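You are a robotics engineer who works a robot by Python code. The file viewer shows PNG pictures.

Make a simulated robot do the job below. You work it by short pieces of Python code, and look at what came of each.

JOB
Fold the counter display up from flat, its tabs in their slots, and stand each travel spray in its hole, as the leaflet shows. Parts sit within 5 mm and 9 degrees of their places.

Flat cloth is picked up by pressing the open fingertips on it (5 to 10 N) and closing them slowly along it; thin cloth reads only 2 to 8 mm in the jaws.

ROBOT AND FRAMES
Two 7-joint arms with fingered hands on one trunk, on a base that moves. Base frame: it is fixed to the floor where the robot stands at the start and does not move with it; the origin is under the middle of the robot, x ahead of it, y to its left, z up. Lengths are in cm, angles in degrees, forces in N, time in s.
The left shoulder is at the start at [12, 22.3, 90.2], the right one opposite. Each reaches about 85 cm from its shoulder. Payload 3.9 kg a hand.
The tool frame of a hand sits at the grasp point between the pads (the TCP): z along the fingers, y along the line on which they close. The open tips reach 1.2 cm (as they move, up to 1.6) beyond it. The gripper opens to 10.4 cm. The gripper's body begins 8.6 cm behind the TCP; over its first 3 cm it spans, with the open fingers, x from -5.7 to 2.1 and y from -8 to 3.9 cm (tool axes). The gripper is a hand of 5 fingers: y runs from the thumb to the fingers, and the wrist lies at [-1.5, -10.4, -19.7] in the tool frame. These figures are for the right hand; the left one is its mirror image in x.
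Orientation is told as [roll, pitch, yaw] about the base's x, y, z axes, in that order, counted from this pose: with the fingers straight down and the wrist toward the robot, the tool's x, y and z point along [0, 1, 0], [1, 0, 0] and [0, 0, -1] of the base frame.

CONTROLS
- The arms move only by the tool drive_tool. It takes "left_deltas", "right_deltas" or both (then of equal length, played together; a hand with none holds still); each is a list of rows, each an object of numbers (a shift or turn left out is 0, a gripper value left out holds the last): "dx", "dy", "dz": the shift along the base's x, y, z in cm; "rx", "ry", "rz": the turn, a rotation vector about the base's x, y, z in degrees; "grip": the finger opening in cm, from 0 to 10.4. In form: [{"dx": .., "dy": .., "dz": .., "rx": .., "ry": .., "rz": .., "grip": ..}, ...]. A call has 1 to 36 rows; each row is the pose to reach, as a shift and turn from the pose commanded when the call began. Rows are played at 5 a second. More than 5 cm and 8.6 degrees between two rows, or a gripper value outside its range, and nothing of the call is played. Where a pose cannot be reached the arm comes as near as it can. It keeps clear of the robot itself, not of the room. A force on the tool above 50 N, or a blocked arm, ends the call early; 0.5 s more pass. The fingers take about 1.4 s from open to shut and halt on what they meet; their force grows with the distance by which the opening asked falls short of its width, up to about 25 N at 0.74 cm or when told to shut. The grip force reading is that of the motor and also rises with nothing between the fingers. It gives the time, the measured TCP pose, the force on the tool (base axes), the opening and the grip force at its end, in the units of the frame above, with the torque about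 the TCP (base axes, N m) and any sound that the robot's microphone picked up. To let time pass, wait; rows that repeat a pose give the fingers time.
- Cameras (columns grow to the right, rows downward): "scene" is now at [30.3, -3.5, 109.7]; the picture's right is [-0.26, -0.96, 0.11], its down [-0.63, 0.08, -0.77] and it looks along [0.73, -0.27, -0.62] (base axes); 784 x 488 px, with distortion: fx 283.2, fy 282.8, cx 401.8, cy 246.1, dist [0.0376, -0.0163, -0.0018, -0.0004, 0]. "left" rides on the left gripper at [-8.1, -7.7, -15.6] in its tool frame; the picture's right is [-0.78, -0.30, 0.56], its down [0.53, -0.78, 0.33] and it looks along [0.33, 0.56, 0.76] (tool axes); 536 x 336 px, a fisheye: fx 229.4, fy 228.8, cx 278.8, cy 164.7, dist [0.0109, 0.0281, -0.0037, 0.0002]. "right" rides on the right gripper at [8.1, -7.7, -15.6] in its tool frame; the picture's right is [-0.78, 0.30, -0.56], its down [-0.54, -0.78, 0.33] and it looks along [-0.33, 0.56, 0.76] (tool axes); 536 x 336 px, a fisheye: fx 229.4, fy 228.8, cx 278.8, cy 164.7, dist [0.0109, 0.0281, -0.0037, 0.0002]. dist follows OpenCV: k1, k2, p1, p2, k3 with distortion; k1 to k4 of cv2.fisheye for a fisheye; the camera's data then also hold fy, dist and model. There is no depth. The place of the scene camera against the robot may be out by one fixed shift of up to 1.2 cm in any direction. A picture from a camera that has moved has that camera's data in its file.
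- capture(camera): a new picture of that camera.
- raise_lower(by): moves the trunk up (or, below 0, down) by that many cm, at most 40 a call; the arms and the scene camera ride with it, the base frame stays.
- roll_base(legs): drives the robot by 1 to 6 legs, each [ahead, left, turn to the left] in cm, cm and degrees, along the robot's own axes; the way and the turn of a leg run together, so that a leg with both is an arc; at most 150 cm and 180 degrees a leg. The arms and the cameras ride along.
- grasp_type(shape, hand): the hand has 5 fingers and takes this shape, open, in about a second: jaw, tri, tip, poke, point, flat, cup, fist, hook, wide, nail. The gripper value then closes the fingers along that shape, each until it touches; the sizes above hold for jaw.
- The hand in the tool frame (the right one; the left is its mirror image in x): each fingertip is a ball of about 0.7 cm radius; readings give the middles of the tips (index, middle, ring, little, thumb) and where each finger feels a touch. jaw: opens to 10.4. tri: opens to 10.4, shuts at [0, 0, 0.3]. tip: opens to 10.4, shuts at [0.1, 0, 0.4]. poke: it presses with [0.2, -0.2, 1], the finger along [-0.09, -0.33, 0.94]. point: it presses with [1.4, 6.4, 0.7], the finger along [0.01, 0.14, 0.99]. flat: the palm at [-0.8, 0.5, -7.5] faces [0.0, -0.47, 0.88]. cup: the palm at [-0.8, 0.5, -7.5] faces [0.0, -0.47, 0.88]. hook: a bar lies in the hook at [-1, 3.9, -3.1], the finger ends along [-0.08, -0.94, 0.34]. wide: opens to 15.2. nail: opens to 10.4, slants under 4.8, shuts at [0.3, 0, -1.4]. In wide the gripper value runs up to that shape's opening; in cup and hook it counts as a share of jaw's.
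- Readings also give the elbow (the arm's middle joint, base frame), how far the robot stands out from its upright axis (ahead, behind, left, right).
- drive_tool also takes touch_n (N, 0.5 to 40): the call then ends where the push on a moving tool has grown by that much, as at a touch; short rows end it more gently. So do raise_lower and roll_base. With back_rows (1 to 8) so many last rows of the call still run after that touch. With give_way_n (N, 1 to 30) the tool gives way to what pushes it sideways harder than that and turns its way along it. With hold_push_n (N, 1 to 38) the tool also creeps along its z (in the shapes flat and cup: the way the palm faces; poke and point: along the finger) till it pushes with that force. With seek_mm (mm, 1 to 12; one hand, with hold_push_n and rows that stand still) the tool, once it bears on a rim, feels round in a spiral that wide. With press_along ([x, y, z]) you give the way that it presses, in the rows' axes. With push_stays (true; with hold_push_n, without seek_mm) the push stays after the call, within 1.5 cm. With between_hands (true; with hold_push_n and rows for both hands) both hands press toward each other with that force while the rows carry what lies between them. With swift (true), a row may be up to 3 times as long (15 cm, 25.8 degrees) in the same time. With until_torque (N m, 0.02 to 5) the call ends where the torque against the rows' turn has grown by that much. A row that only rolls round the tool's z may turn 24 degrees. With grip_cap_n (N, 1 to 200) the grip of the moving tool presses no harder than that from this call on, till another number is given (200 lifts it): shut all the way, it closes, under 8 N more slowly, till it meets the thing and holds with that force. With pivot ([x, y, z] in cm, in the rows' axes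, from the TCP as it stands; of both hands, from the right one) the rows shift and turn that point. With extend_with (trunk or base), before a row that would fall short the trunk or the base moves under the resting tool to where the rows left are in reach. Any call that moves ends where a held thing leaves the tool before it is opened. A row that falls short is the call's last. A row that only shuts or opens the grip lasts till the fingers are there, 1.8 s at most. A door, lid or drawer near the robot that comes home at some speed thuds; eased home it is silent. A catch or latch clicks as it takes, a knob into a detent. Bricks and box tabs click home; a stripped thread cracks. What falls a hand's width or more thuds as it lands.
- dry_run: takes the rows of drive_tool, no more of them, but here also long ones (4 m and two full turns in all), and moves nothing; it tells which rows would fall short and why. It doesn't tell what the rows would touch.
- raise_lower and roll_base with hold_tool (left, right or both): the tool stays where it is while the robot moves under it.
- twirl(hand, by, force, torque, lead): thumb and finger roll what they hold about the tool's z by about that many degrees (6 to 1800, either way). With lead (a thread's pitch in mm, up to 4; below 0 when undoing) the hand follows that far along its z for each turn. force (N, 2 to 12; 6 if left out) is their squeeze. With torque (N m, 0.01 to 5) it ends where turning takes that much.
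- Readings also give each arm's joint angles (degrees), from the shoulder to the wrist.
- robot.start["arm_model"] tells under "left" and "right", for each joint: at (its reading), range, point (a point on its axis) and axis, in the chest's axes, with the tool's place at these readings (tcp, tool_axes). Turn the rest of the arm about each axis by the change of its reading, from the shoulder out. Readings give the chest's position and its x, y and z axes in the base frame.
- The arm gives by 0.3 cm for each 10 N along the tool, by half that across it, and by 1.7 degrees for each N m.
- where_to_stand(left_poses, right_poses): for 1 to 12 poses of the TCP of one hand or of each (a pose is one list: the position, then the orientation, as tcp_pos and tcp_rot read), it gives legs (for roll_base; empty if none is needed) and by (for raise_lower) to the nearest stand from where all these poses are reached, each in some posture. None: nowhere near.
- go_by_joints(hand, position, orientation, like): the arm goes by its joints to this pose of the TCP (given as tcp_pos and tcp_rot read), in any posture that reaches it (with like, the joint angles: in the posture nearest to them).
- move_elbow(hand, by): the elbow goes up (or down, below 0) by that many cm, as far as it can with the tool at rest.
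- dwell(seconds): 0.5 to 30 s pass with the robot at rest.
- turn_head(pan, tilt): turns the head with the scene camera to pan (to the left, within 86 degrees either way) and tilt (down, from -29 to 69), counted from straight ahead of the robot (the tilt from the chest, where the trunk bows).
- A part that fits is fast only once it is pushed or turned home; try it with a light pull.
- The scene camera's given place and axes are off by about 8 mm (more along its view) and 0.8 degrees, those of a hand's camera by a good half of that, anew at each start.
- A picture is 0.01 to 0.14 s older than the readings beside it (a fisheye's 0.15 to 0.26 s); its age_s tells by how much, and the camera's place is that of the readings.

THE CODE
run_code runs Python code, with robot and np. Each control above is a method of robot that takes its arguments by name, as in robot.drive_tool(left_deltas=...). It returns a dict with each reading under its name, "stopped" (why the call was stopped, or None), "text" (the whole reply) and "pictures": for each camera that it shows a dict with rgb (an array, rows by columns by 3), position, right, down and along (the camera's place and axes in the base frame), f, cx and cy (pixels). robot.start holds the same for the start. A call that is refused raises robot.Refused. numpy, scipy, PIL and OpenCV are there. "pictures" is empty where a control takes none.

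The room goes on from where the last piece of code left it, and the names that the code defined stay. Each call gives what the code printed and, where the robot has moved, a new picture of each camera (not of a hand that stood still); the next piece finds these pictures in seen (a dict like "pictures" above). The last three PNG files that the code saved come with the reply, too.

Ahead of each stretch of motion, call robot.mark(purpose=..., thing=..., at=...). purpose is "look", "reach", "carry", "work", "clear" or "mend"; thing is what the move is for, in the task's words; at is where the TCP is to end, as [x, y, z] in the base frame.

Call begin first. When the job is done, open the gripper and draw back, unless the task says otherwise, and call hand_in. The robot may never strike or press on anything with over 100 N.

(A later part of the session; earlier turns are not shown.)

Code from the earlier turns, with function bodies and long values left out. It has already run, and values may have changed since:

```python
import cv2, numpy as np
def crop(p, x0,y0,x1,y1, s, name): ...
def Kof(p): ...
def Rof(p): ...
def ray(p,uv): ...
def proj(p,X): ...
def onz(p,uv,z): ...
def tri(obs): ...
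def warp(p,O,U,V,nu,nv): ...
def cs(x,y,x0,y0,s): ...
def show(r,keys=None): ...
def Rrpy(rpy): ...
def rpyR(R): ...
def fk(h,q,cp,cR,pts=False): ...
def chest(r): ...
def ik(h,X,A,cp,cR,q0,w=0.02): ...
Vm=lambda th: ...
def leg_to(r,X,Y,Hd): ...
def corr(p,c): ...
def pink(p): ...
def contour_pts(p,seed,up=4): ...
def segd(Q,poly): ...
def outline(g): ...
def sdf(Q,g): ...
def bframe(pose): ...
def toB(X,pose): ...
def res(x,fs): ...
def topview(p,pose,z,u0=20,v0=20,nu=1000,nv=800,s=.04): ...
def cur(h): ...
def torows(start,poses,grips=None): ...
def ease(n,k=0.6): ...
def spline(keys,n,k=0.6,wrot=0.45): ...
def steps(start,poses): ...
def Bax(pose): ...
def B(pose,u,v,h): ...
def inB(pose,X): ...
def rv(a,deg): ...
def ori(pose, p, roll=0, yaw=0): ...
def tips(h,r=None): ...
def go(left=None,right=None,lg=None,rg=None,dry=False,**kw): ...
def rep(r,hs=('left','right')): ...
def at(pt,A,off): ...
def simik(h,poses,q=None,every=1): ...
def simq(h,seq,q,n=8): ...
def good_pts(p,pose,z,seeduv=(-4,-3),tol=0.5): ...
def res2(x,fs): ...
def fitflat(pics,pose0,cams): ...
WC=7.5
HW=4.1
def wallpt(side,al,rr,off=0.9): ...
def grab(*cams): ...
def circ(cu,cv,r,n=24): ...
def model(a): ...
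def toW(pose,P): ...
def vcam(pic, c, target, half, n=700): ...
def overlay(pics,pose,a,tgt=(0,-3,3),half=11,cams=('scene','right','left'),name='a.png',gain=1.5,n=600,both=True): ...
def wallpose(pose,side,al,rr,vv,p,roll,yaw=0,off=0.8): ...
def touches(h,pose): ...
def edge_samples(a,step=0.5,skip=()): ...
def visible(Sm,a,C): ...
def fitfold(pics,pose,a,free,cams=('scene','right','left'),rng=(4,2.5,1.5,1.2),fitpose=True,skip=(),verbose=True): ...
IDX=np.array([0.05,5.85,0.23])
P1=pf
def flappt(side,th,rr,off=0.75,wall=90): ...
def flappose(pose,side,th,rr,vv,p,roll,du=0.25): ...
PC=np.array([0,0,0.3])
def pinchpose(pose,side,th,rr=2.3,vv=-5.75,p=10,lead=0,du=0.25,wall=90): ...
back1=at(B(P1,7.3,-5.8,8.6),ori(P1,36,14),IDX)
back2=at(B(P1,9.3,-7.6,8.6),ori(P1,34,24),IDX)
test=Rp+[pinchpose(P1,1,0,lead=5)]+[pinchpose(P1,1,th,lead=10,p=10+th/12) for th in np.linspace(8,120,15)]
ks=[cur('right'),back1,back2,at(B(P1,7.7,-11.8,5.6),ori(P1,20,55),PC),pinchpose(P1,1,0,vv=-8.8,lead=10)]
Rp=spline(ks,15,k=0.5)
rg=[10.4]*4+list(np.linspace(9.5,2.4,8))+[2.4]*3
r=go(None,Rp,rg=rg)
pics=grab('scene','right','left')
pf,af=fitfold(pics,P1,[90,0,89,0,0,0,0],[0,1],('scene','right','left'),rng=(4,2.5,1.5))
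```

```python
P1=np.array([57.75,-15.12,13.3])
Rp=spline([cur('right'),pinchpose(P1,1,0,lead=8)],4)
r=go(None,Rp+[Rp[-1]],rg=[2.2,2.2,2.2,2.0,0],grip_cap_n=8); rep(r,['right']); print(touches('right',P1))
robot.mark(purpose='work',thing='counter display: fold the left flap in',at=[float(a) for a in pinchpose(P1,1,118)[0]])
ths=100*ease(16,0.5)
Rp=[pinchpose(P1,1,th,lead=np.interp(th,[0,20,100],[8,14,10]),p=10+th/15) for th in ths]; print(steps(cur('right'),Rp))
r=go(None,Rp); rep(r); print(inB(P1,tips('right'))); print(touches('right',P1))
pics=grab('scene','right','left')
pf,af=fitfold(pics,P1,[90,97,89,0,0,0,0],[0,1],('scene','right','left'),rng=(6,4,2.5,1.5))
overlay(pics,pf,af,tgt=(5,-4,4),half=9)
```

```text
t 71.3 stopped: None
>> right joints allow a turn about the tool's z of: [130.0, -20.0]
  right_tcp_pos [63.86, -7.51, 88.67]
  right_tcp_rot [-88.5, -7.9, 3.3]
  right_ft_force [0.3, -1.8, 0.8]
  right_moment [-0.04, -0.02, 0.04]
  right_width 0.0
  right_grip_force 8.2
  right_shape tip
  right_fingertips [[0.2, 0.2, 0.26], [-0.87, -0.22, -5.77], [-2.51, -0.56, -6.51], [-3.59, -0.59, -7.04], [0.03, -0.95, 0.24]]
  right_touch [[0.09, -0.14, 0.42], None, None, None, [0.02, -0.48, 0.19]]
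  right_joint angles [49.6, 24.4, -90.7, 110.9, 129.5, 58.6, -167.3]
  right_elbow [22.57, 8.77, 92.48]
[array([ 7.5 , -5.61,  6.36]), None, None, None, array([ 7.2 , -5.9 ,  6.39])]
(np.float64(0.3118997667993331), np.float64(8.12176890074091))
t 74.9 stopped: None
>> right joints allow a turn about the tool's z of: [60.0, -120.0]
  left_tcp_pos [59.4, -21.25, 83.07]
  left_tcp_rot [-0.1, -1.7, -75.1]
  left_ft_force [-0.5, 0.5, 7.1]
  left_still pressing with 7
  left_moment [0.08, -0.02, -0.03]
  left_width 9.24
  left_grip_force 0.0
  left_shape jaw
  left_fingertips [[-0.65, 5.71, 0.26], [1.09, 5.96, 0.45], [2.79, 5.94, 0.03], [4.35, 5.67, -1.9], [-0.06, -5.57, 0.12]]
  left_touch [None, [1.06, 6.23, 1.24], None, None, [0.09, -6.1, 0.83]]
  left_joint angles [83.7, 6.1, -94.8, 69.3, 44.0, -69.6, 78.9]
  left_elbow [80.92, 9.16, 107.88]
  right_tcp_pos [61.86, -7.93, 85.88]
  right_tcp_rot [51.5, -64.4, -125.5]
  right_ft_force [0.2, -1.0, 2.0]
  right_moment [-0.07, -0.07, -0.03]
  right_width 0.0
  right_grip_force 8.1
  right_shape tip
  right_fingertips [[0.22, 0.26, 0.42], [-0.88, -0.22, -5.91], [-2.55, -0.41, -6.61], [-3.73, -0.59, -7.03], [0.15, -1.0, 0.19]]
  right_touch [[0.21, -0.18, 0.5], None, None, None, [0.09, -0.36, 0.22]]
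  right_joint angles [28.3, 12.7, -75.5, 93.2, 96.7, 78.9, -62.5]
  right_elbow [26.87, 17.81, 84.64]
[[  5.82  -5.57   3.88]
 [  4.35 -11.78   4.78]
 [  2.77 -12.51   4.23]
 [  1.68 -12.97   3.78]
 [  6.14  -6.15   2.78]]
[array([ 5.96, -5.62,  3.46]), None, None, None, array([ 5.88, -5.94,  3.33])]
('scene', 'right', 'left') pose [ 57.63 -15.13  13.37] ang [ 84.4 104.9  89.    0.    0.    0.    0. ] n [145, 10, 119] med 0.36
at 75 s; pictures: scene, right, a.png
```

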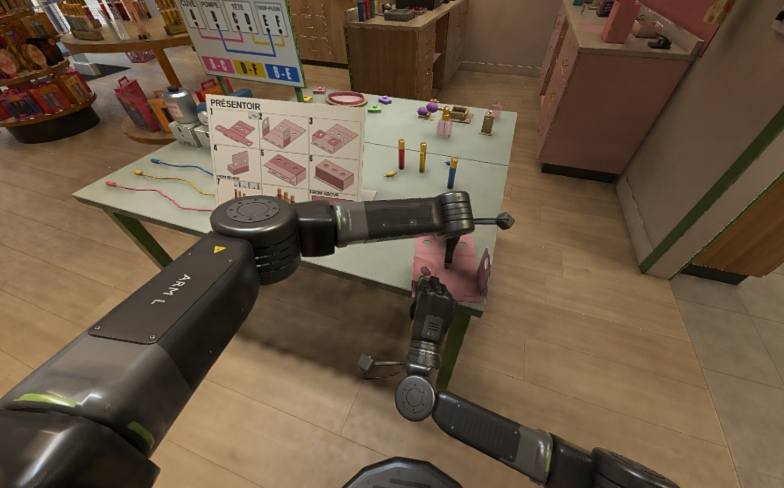

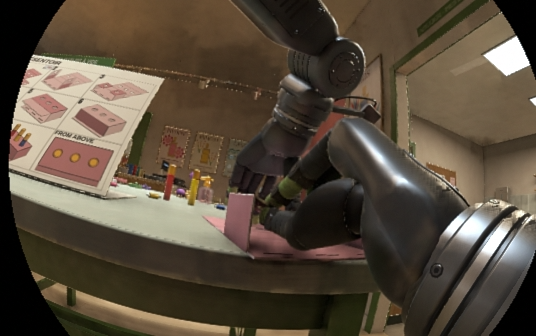

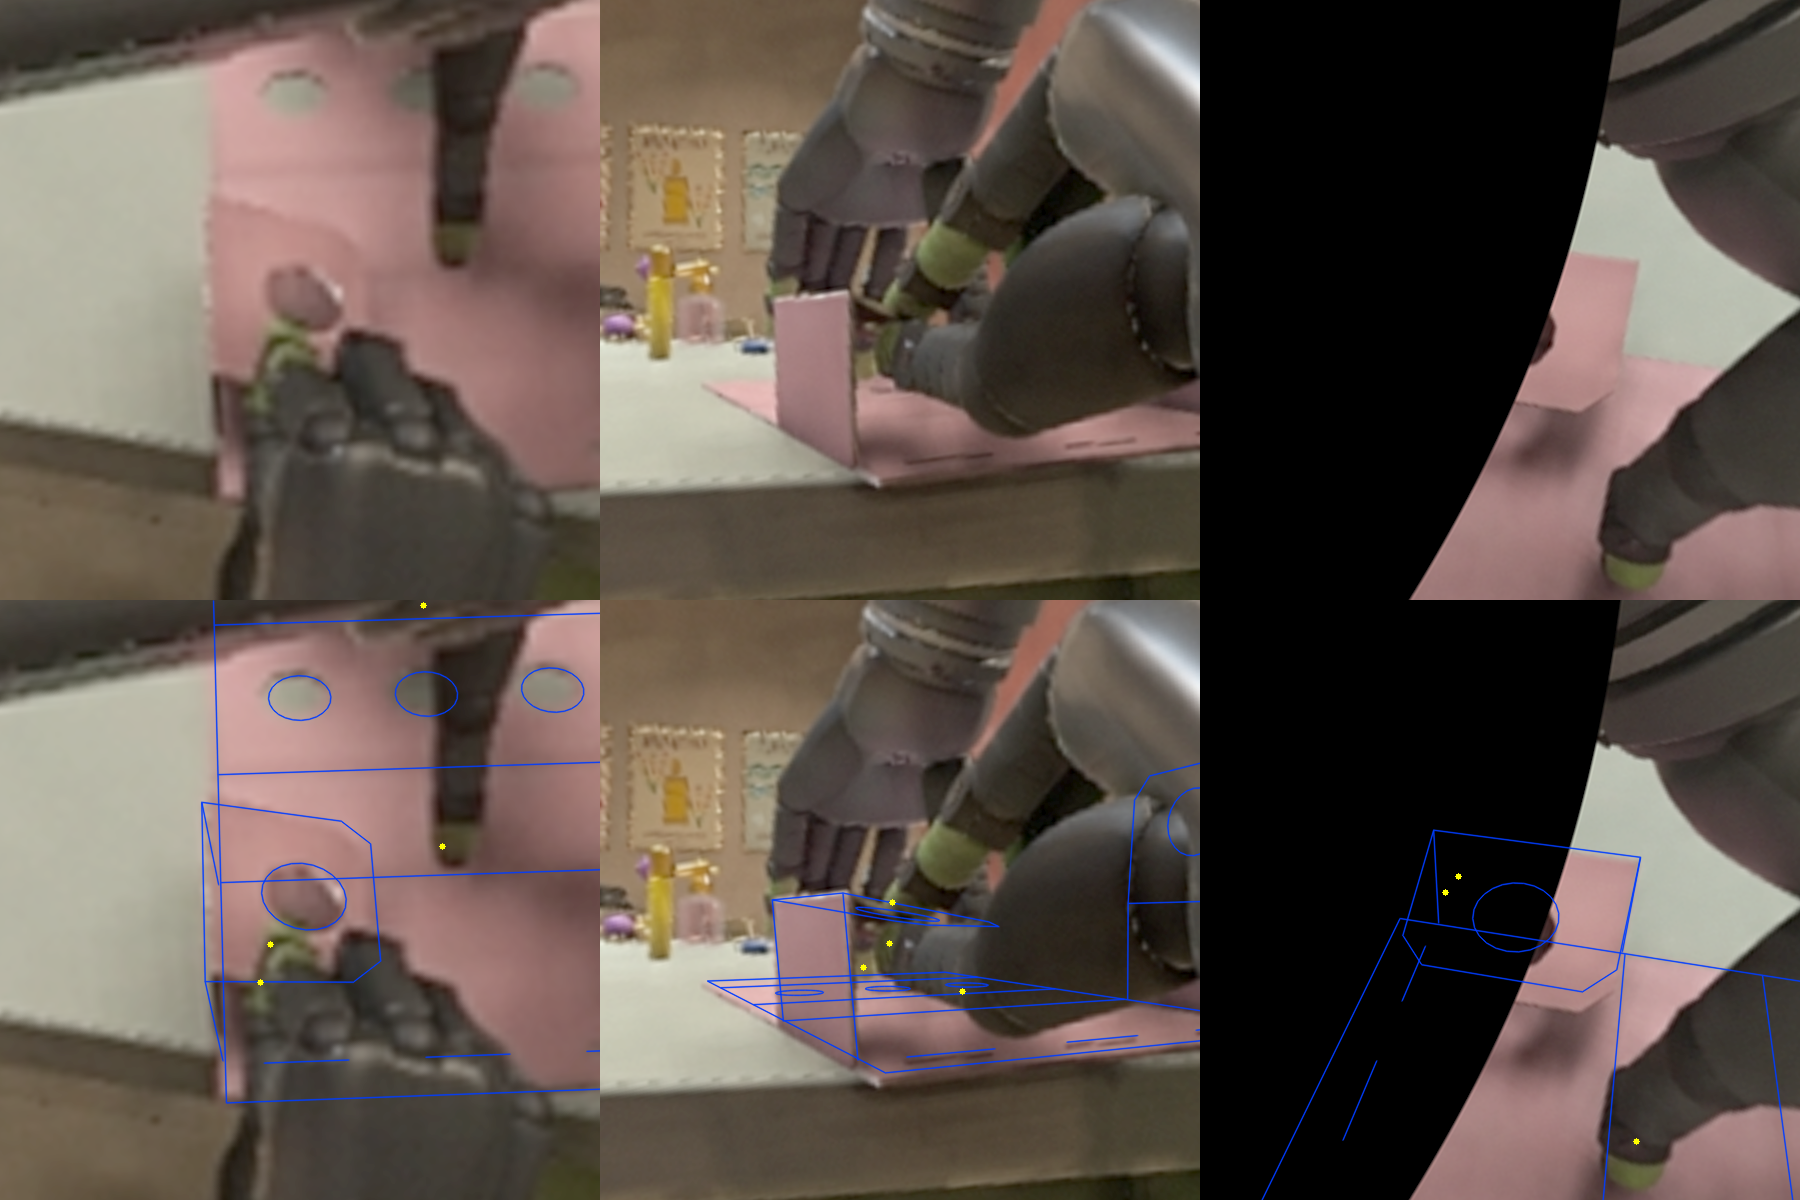

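```python
for init in (112,120,128):
    pf,af=fitfold(pics,P1,[88,init,89,0,0,0,0],[0,1],('scene','right','left'),rng=(3,2.5,1.5),fitpose=False)
overlay(pics,P1,[88,118,89,0,0,0,0],tgt=(5.5,-3.5,3),half=5.5,gain=2.2)
```

```text
('scene', 'right', 'left') pose [ 57.75 -15.12  13.3 ] ang [ 86.7 103.   89.    0.    0.    0.    0. ] n [167, 13, 80] med 0.33
('scene', 'right', 'left') pose [ 57.75 -15.12  13.3 ] ang [ 86.7 127.4  89.    0.    0.    0.    0. ] n [169, 10, 80] med 0.33
('scene', 'right', 'left') pose [ 57.75 -15.12  13.3 ] ang [ 86.8 127.4  89.    0.    0.    0.    0. ] n [169, 10, 80] med 0.33
at 75 s; pictures: a.png
```

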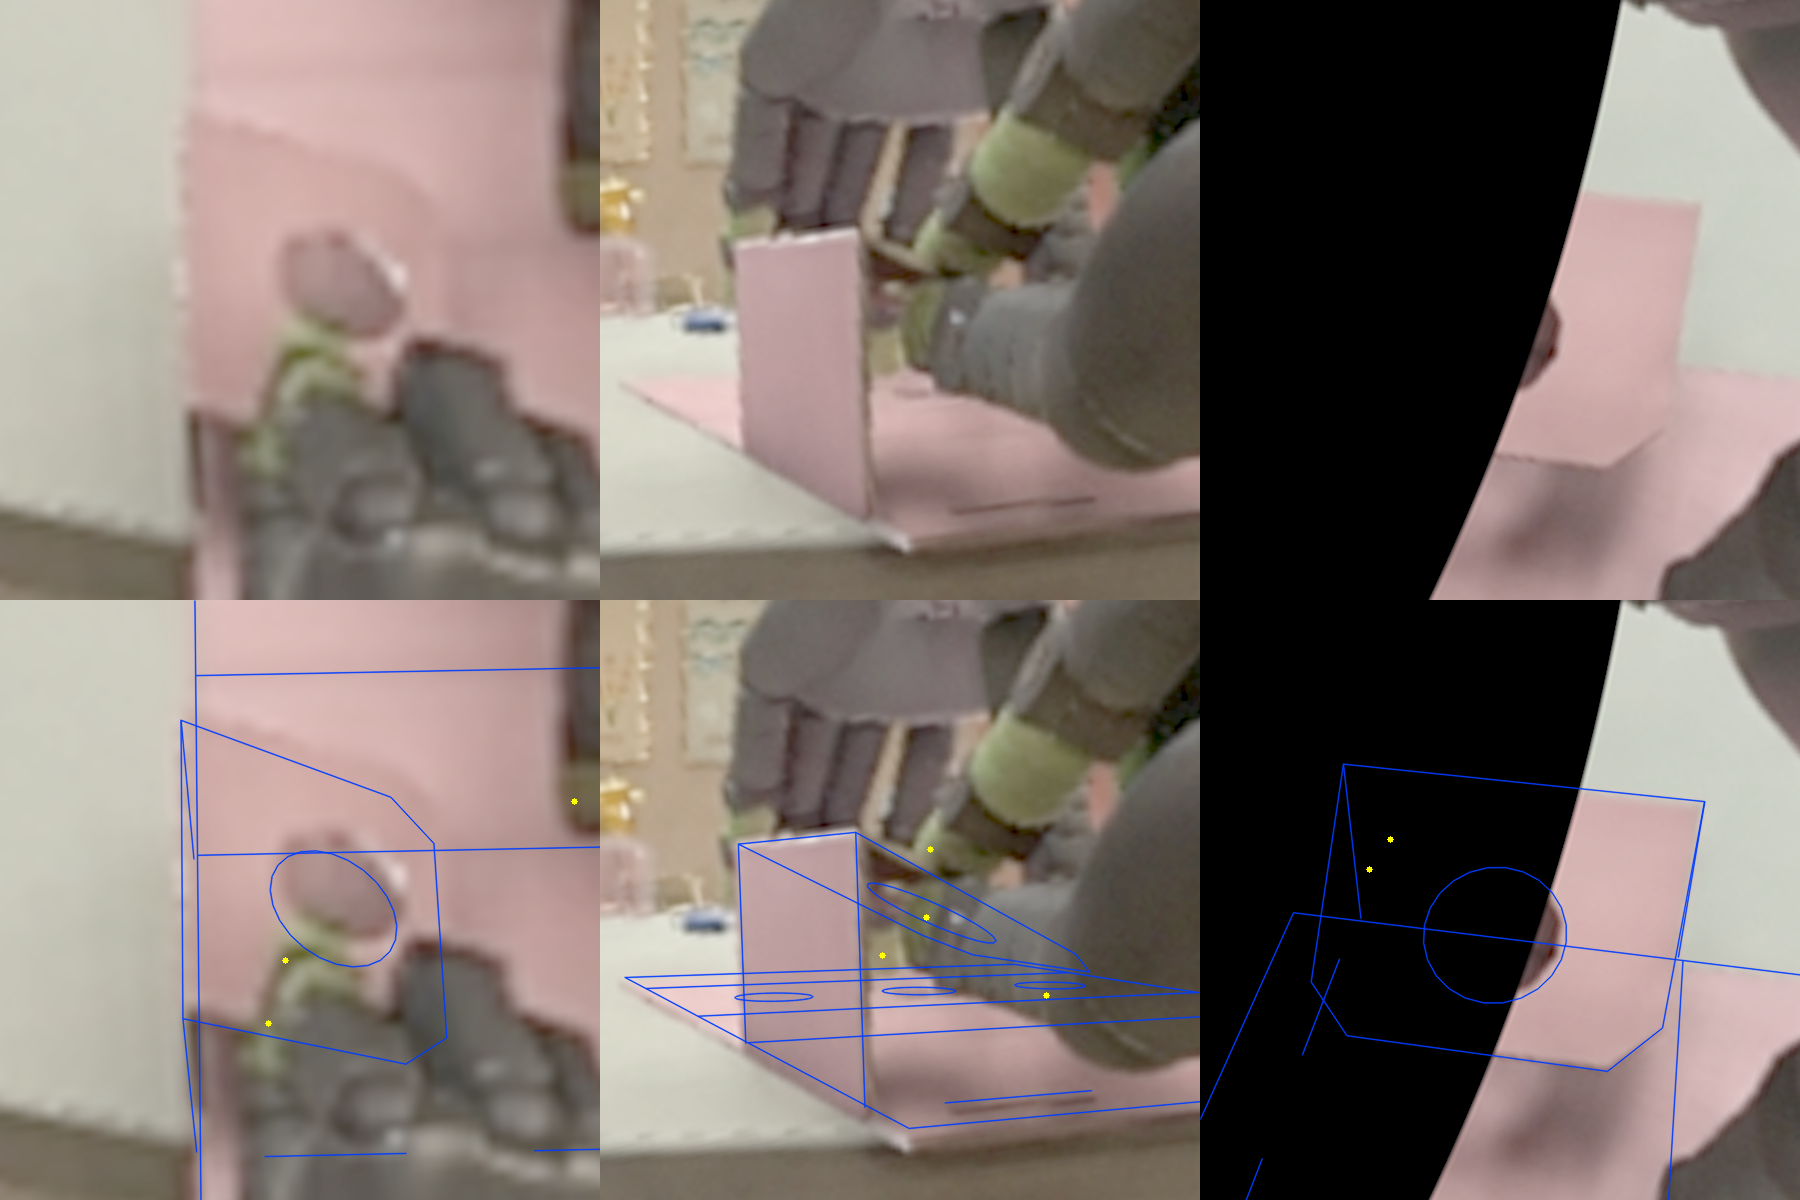

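```python
X,A=cur('right'); o,U,V,Z=Bax(P1); hinge=B(P1,WC+.35,0,HW)
def about(X,A,pt,ax,deg): R=rv(ax,deg); return (pt+R@(X-pt),R@A)
r=go(None,[about(X,A,hinge,V,3),about(X,A,hinge,V,5.5)])
robot.mark(purpose='clear',thing='counter display, left flap',at=[float(a) for a in B(P1,5,-9.5,4.8)])
X,A=cur('right')
Rp=[about(X,A,hinge,V,-a_) for a_ in(4,11,18,24,28)]
X2,A2=Rp[-1]; Rp+=[(X2-V*0.3,A2),(X2-V*1.4,A2),(X2-V*3.0+Z*.2,A2)]
r=go(None,Rp,rg=[0,0,.6,1.3,1.9,2.0,2.0,2.2]); rep(r,['right'])
pics=grab('scene','right','left')
pf,af=fitfold(pics,P1,[90,88,89,0,0,0,0],[0,1],('scene','right','left'),rng=(4,2.5,1.5))
overlay(pics,pf,af,tgt=(5,-3.5,3),half=6.5,gain=2)
```

```text
t 80.8 stopped: None
>> right joints allow a turn about the tool's z of: [70.0, -90.0]
  right_tcp_pos [61.22, -4.87, 87.05]
  right_tcp_rot [-9.3, -73.3, -67.8]
  right_ft_force [0.3, -0.9, -0.7]
  right_moment [-0.03, 0.01, 0.0]
  right_width 2.3
  right_grip_force 0.0
  right_shape tip
  right_fingertips [[-0.03, 1.8, 0.39], [-0.87, -0.3, -4.68], [-2.52, -0.68, -5.47], [-3.58, -0.81, -6.2], [0.03, -1.88, 0.36]]
  right_joint angles [28.8, 17.7, -79.9, 102.0, 96.1, 76.3, -86.8]
  right_elbow [24.35, 17.61, 85.1]
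('scene', 'right', 'left') pose [ 57.73 -14.97  13.25] ang [86.7 87.  89.   0.   0.   0.   0. ] n [147, 80, 113] med 0.33
at 81 s; pictures: scene, right, a.png
```

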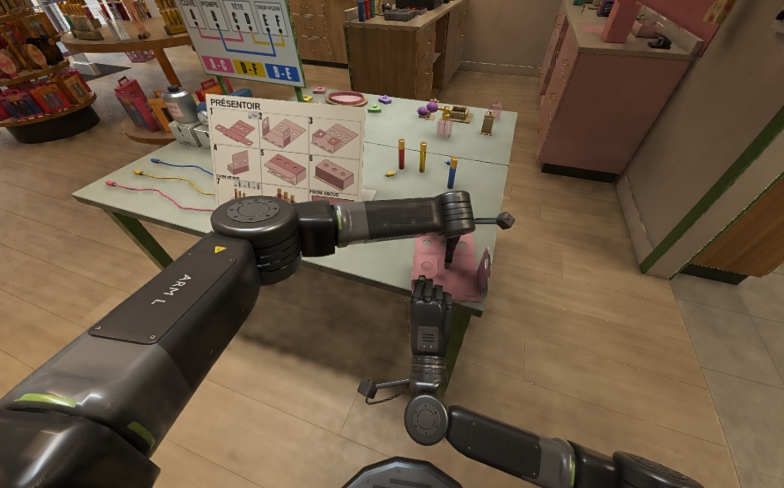

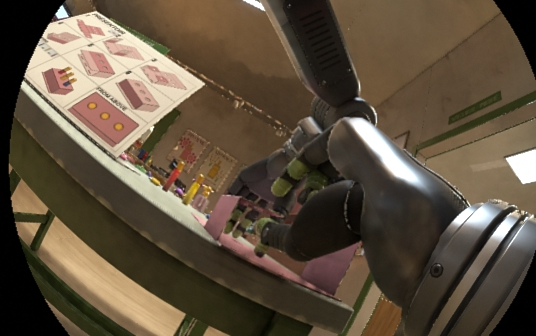

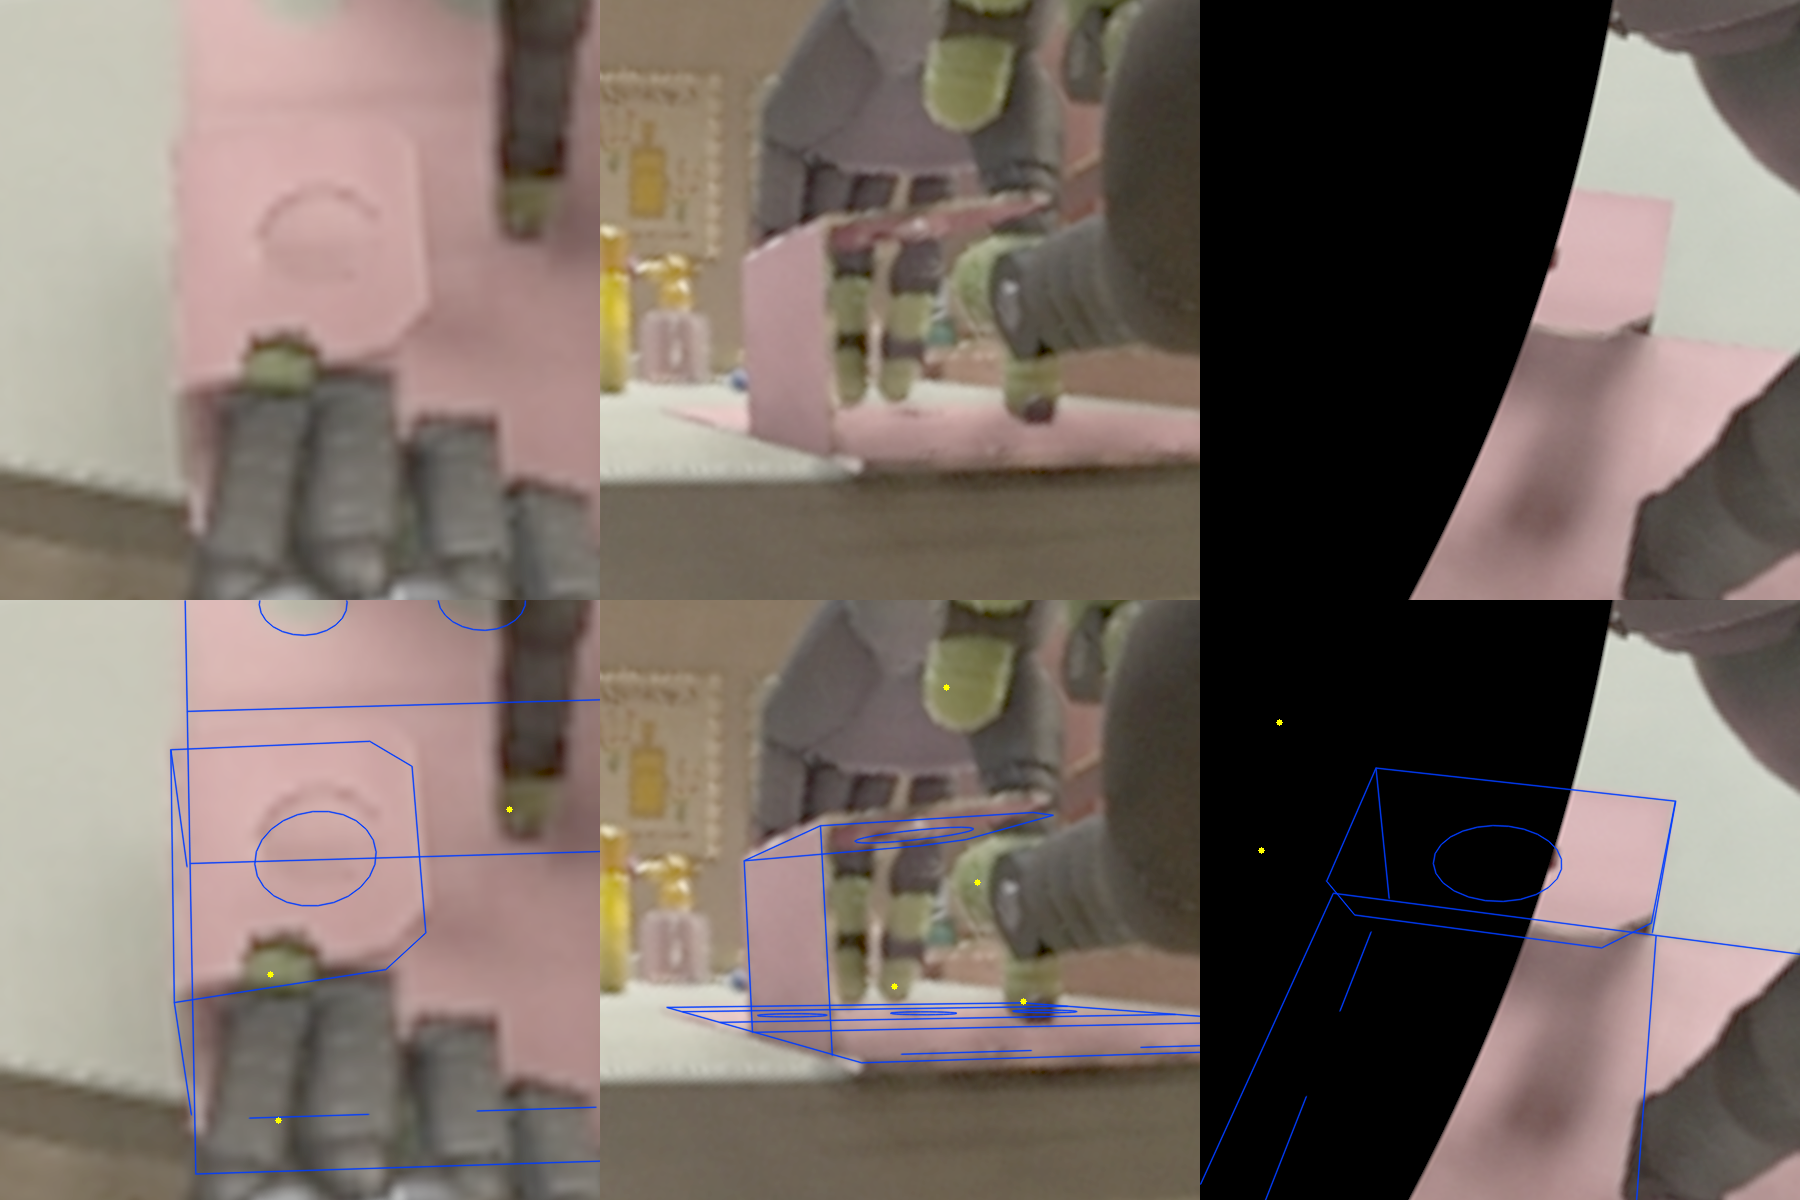

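```python
P1=np.array([57.75,-15.05,13.3]); AN=np.array([87.5,86,89,0,0,0,0.]); PC=np.array([0.12,-0.3,0.35])
ks=[cur('right'),at(B(P1,0,-10.3,5.8),ori(P1,13,-38),PC),pinchpose(P1,-1,0,vv=-8.8,lead=6,du=0.2)]
Rp=spline(ks,14,k=0.5); print(steps(cur('right'),Rp))
test=Rp+[pinchpose(P1,-1,0,lead=6)]+[pinchpose(P1,-1,th,lead=4,p=10+th/15) for th in np.linspace(8,122,15)]
d=go(None,test,dry=True)
assert 'every row' in d['text']
robot.mark(purpose='reach',thing='counter display, right flap',at=[float(a) for a in pinchpose(P1,-1,0,lead=6)[0]])
r=go(None,Rp,rg=[2.4]*14); rep(r,['right']); print(inB(P1,tips('right')))
pics=grab('scene','right','left')
pf,af=fitfold(pics,P1,AN,[0,1,2,3],('scene','right','left'),rng=(4,2.5,1.5))
overlay(pics,pf,af,tgt=(-2,-5,4),half=11)
```

```text
(np.float64(1.1882706034005879), np.float64(7.727003680053539))
every row is in reach
right fingertips at the last pose, as now bent (base frame): [[52.4, -11.3, 86.7], [50.2, -6.1, 86.9], [48.7, -5.6, 87.8], [47.7, -5.1, 88.5], [50.1, -10.5, 83.9]]
t 86.3 stopped: None
>> right joints allow a turn about the tool's z of: [80.0, -170.0]
  right_tcp_pos [48.04, -8.02, 88.55]
  right_tcp_rot [88.9, -6.0, -156.3]
  right_ft_force [1.2, 1.2, 0.2]
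  right_moment [-0.01, -0.01, 0.03]
  right_width 2.43
  right_grip_force 0.0
  right_shape tip
  right_fingertips [[-0.03, 1.92, 0.33], [-0.87, -0.3, -4.68], [-2.52, -0.68, -5.47], [-3.58, -0.81, -6.2], [-0.01, -1.89, 0.25]]
  right_joint angles [17.2, 22.4, -61.4, 112.8, 110.1, 88.3, -13.9]
  right_elbow [20.84, 22.45, 83.9]
[[ -9.65  -8.41   6.52]
 [ -8.47 -13.73   5.55]
 [ -8.41 -14.58   3.88]
 [ -8.53 -15.32   2.83]
 [ -5.94  -9.17   6.14]]
('scene', 'right', 'left') pose [ 57.7  -14.98  13.33] ang [86.  82.8 90.7 -3.5  0.   0.   0. ] n [141, 86, 127] med 0.32
at 87 s; pictures: scene, right, a.png
```

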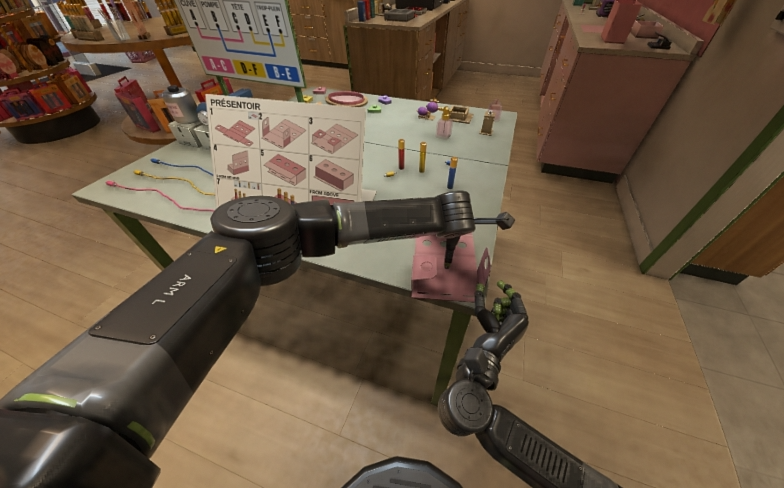

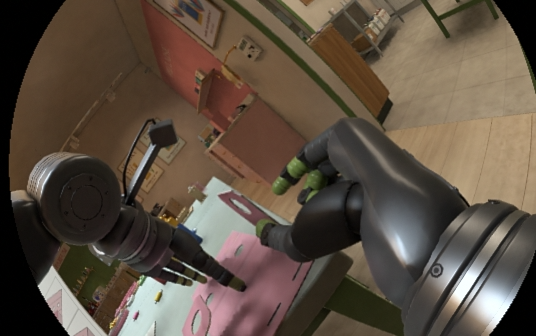

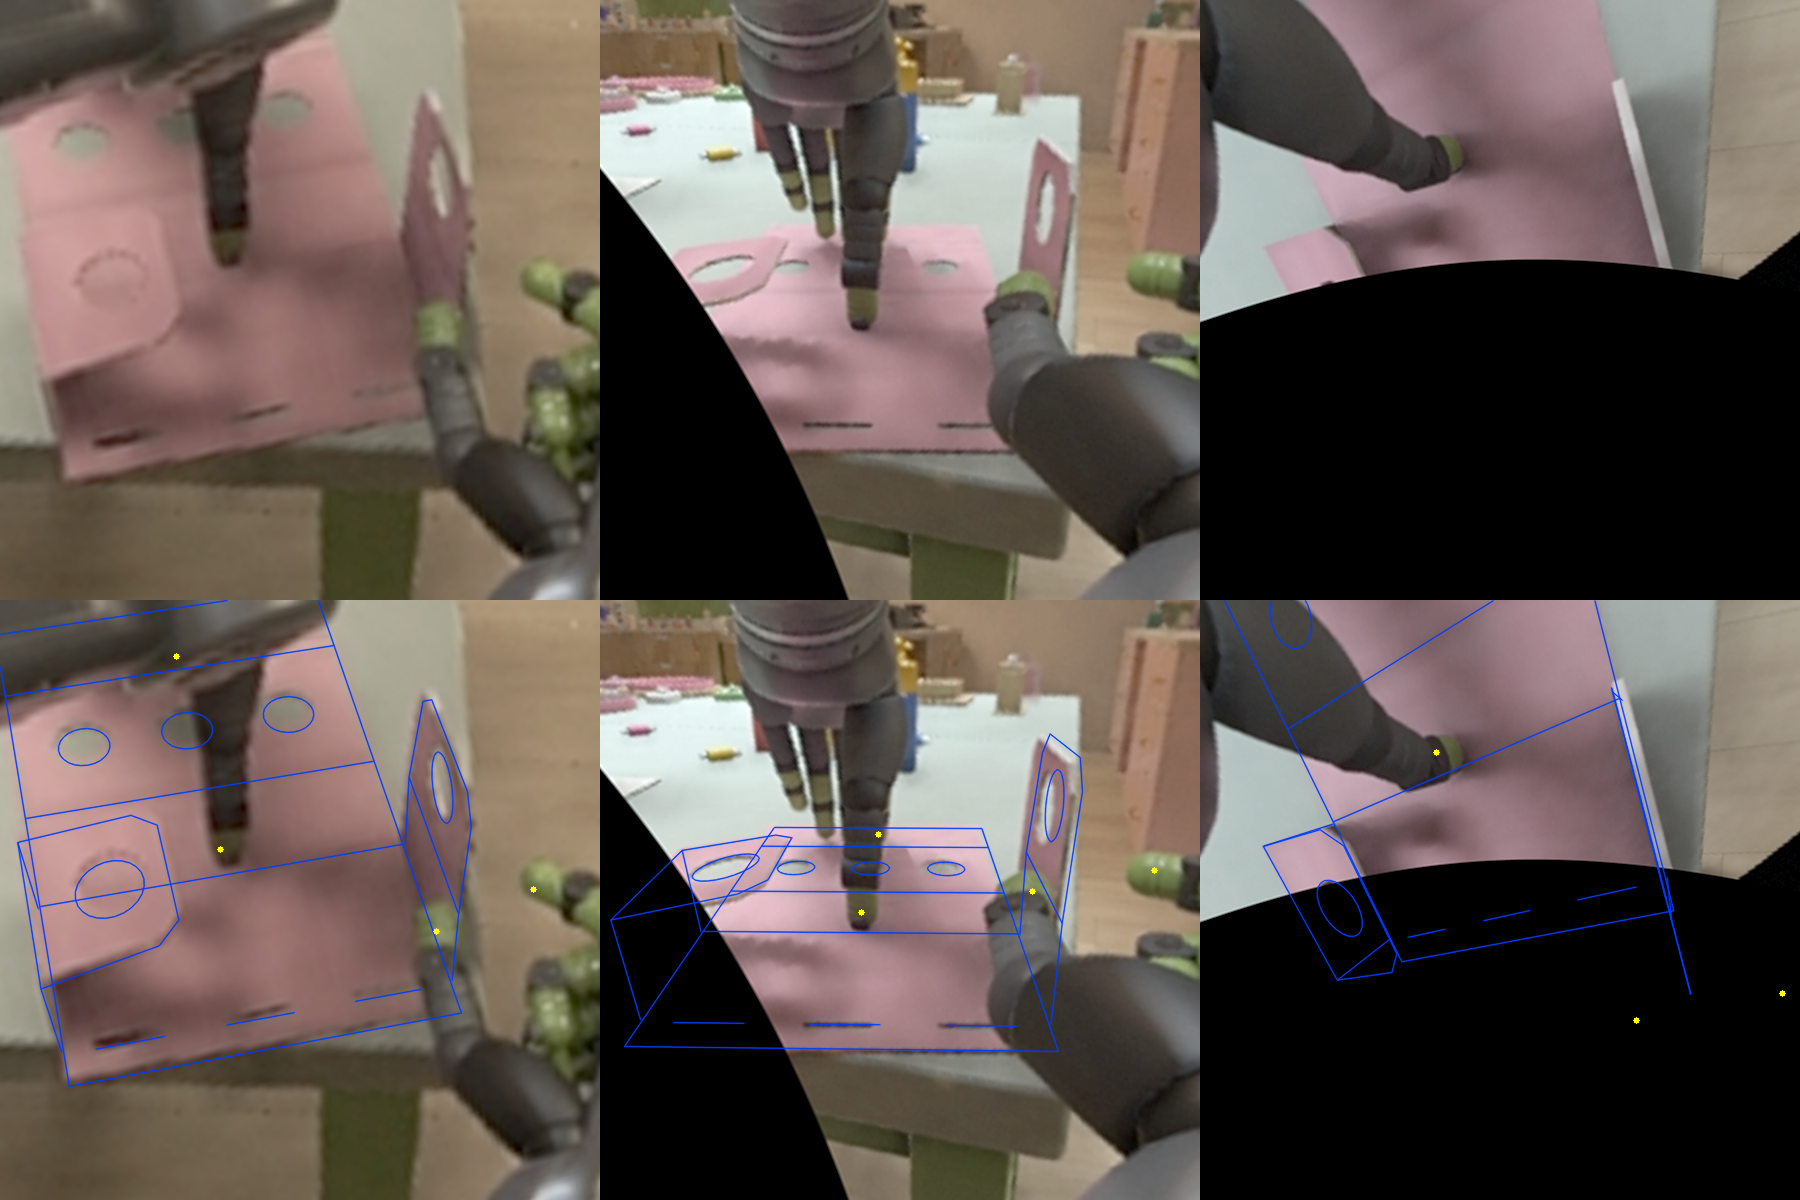

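```python
Rp=spline([cur('right'),pinchpose(P1,-1,0,lead=6,du=0.2)],4)
r=go(None,Rp+[Rp[-1]],rg=[2.4,2.4,2.3,2.1,0],grip_cap_n=8); print(r['stopped'],r['right_fingertips'],touches('right',P1))
robot.mark(purpose='work',thing='counter display: fold the right flap in',at=[float(a) for a in pinchpose(P1,-1,120)[0]])
ths=116*ease(17,0.3)
Rp=[pinchpose(P1,-1,th,lead=np.interp(th,[0,20,116],[6,11,0]),p=10+th/15,du=0.25) for th in ths]; print(steps(cur('right'),Rp))
r=go(None,Rp); rep(r,['right']); print(inB(P1,tips('right'))); print(touches('right',P1))
pics=grab('scene','right','left')
pf,af=fitfold(pics,P1,[87,85,90,116,0,0,0],[2,3],('scene','right','left'),rng=(4,2.5,1.5))
overlay(pics,pf,af,tgt=(-5,-3.5,3),half=6.5,gain=2)
```

```text
None [[0.14, 0.41, 0.41], [-0.73, -0.42, -5.78], [-2.53, -0.62, -6.31], [-3.71, -0.6, -6.99], [-0.01, -0.93, 0.23]] [array([-7.43, -5.43,  6.29]), None, None, None, array([-7.28, -5.77,  6.12])]
(np.float64(0.3104544617138957), np.float64(7.903117764452267))
t 96.0 stopped: None
>> right joints allow a turn about the tool's z of: [140.0, -80.0]
  right_tcp_pos [51.52, -10.23, 85.95]
  right_tcp_rot [-58.0, -58.9, -22.3]
  right_ft_force [0.2, 1.2, 1.1]
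  right_moment [-0.05, -0.04, -0.02]
  right_width 0.0
  right_grip_force 7.8
  right_shape tip
  right_fingertips [[0.14, 0.41, 0.41], [-0.79, -0.21, -5.94], [-2.48, -0.36, -6.5], [-3.64, -0.53, -7.12], [-0.01, -0.92, 0.27]]
  right_touch [[0.15, 0.0, 0.49], None, None, None, [-0.01, -0.37, 0.13]]
  right_joint angles [34.3, 37.3, -80.2, 108.5, 102.0, 66.0, -96.4]
  right_elbow [14.34, 15.09, 90.32]
[[ -4.71  -5.61   3.93]
 [ -5.01 -11.85   5.55]
 [ -6.52 -12.41   6.31]
 [ -7.56 -13.04   6.85]
 [ -5.38  -6.14   2.9 ]]
[array([-4.88, -5.66,  3.56]), None, None, None, array([-5.13, -6.11,  3.41])]
('scene', 'right', 'left') pose [ 57.89 -14.95  12.83] ang [ 87.   85.   88.5 120.8   0.    0.    0. ] n [97, 26, 100] med 0.35
at 96 s; pictures: scene, right, a.png
```

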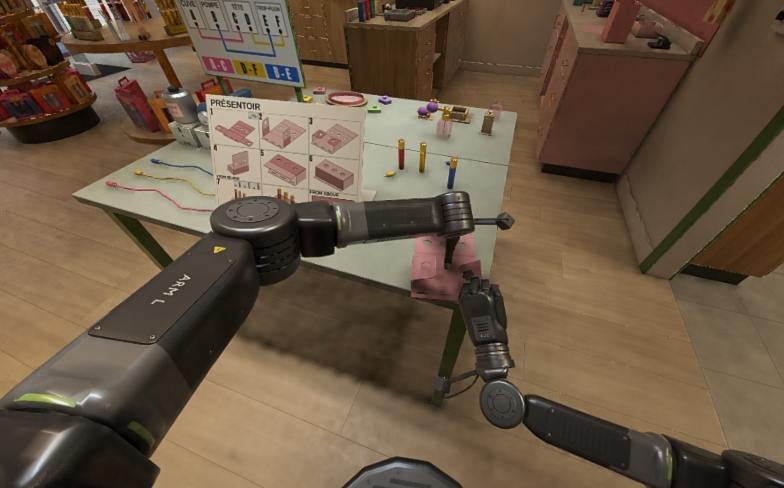

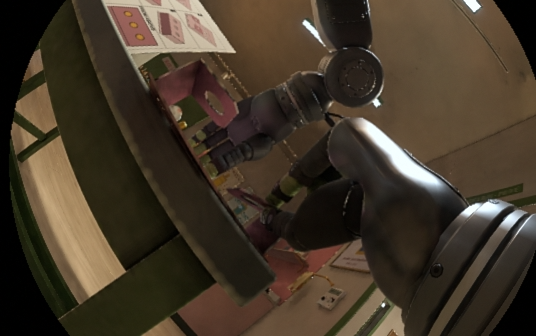

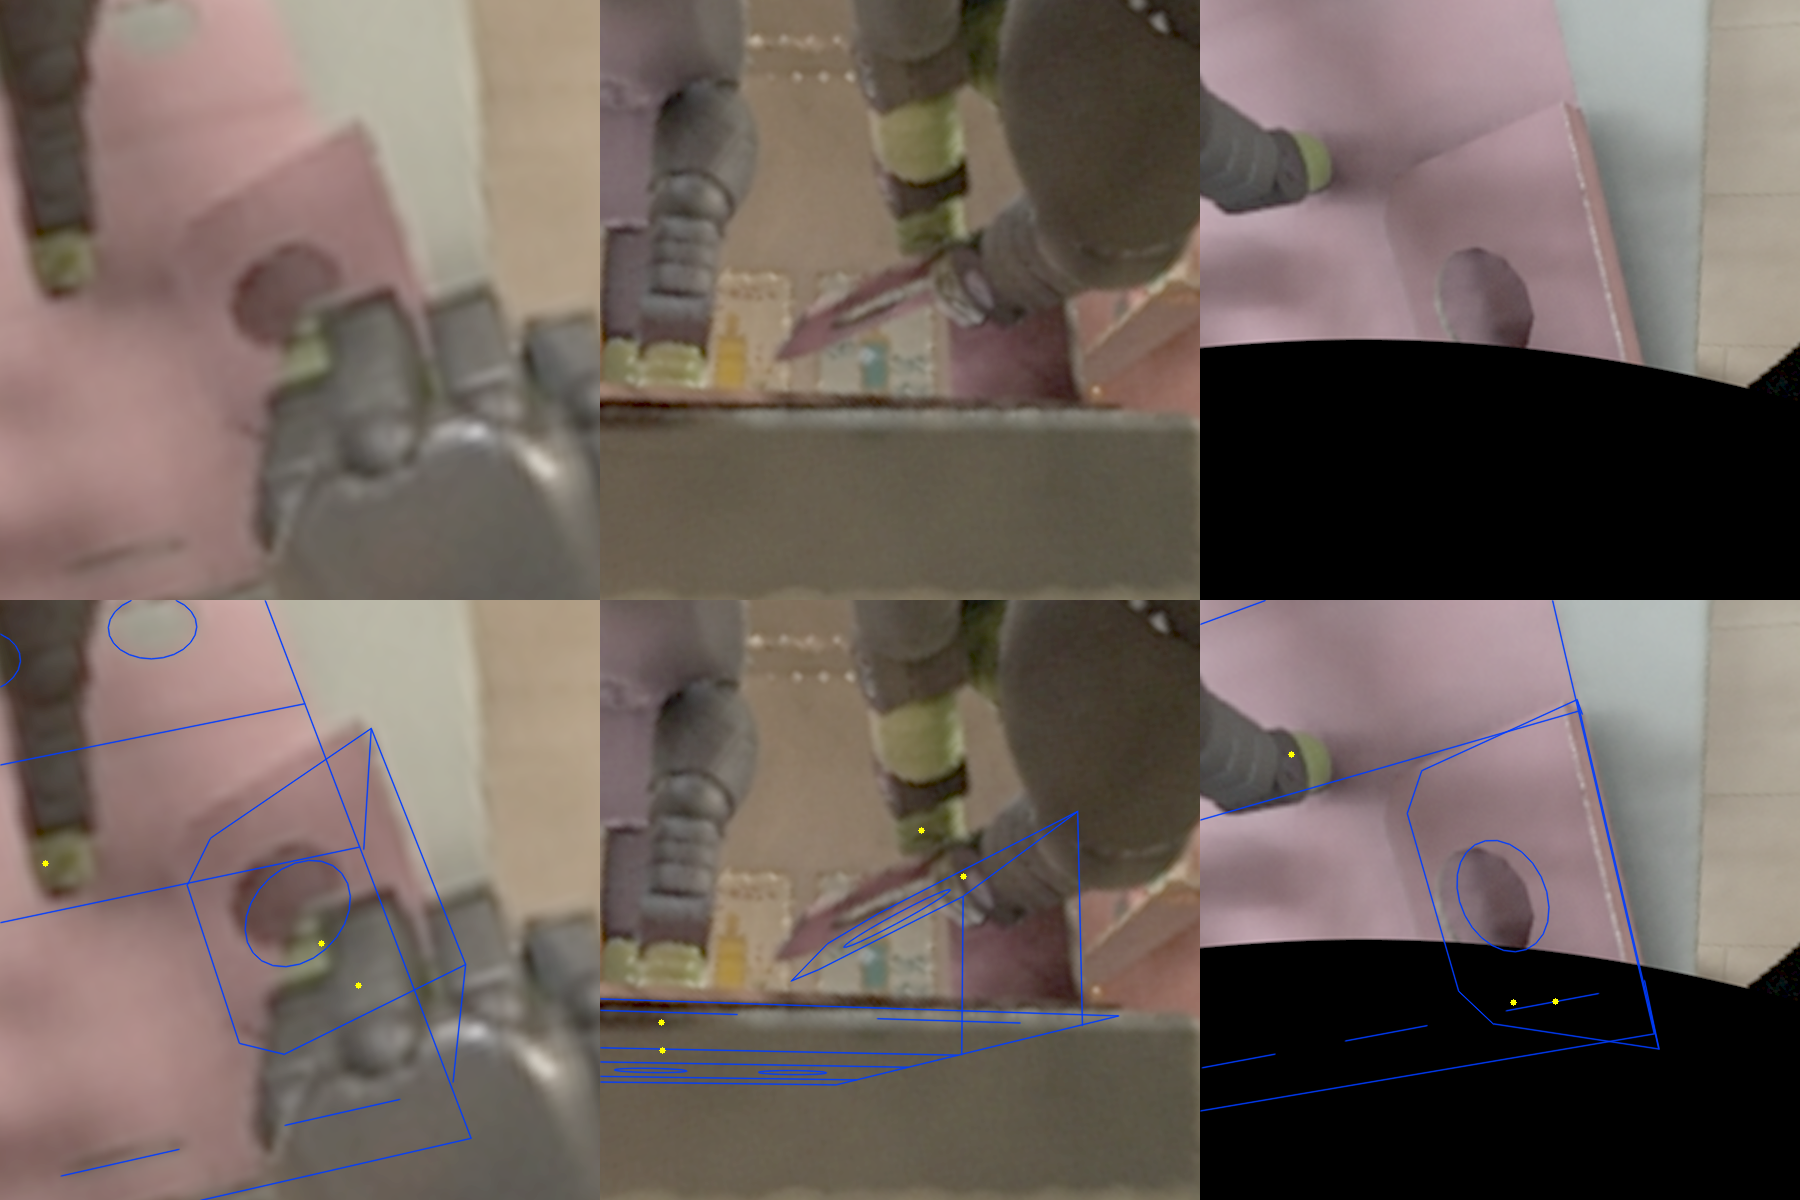

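```python
X,A=cur('right'); o,U,V,Z=Bax(P1); hinge=B(P1,-WC+.25,0,HW)
r=go(None,[about(X,A,hinge,V,-4.5),about(X,A,hinge,V,-9)]); print(touches('right',P1))
pk=grab('scene','right','left')
overlay(pk,P1,[87,85,90,123,0,0,0],tgt=(-5,-3.5,3),half=6.5,gain=2,name='b.png',both=False)
robot.mark(purpose='clear',thing='counter display, right flap',at=[float(a) for a in B(P1,-5,-9.5,4.8)])
X,A=cur('right')
Rp=[about(X,A,hinge,V,a_) for a_ in(4,11,19,27,33)]
X2,A2=Rp[-1]; Rp+=[(X2-V*0.3,A2),(X2-V*1.4,A2),(X2-V*3.0+Z*.2,A2)]
r=go(None,Rp,rg=[0,0,.6,1.3,1.9,2.0,2.0,2.2]); rep(r)
pics=grab('scene','right','left')
pf,af=fitfold(pics,P1,[87,85,89,86,0,0,0],[0,1,2,3],('scene','right','left'),rng=(4,2.5,1.5))
overlay(pics,pf,af,tgt=(0,-3.5,3),half=10,gain=2)
```

```text
[array([-5.01, -5.42,  3.11]), None, None, None, array([-5.21, -5.9 ,  2.99])]
t 102.6 stopped: None
>> right joints allow a turn about the tool's z of: [140.0, -110.0]
  left_tcp_pos [59.38, -21.36, 83.19]
  left_tcp_rot [-0.1, -1.7, -75.2]
  left_ft_force [0.2, 0.2, 7.3]
  left_still pressing with 7
  left_moment [0.07, -0.02, -0.05]
  left_width 9.35
  left_grip_force 0.0
  left_shape jaw
  left_fingertips [[-0.65, 5.71, 0.26], [1.09, 5.96, 0.45], [2.79, 5.94, 0.03], [4.35, 5.67, -1.9], [-0.04, -5.6, 0.13]]
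  left_touch [None, [0.93, 6.2, 1.07], None, None, [0.18, -6.06, 0.79]]
  left_joint angles [83.6, 6.2, -94.6, 69.4, 44.0, -69.7, 78.6]
  left_elbow [80.91, 8.94, 107.67]
  right_tcp_pos [50.68, -7.5, 86.79]
  right_tcp_rot [-6.0, -72.1, -70.8]
  right_ft_force [-0.5, -0.1, -1.0]
  right_moment [-0.01, 0.0, -0.03]
  right_width 2.19
  right_grip_force 0.1
  right_shape tip
  right_fingertips [[0.02, 1.94, 0.4], [-0.85, -0.33, -4.82], [-2.5, -0.74, -5.46], [-3.61, -0.8, -6.17], [0.03, -1.84, 0.31]]
  right_joint angles [28.8, 36.3, -78.2, 111.9, 99.1, 74.4, -77.7]
  right_elbow [14.68, 17.3, 88.97]
('scene', 'right', 'left') pose [ 57.83 -14.92  12.86] ang [90.9 78.2 88.4 88.6  0.   0.   0. ] n [98, 106, 101] med 0.24
at 103 s; pictures: scene, right, b.png, a.png
```

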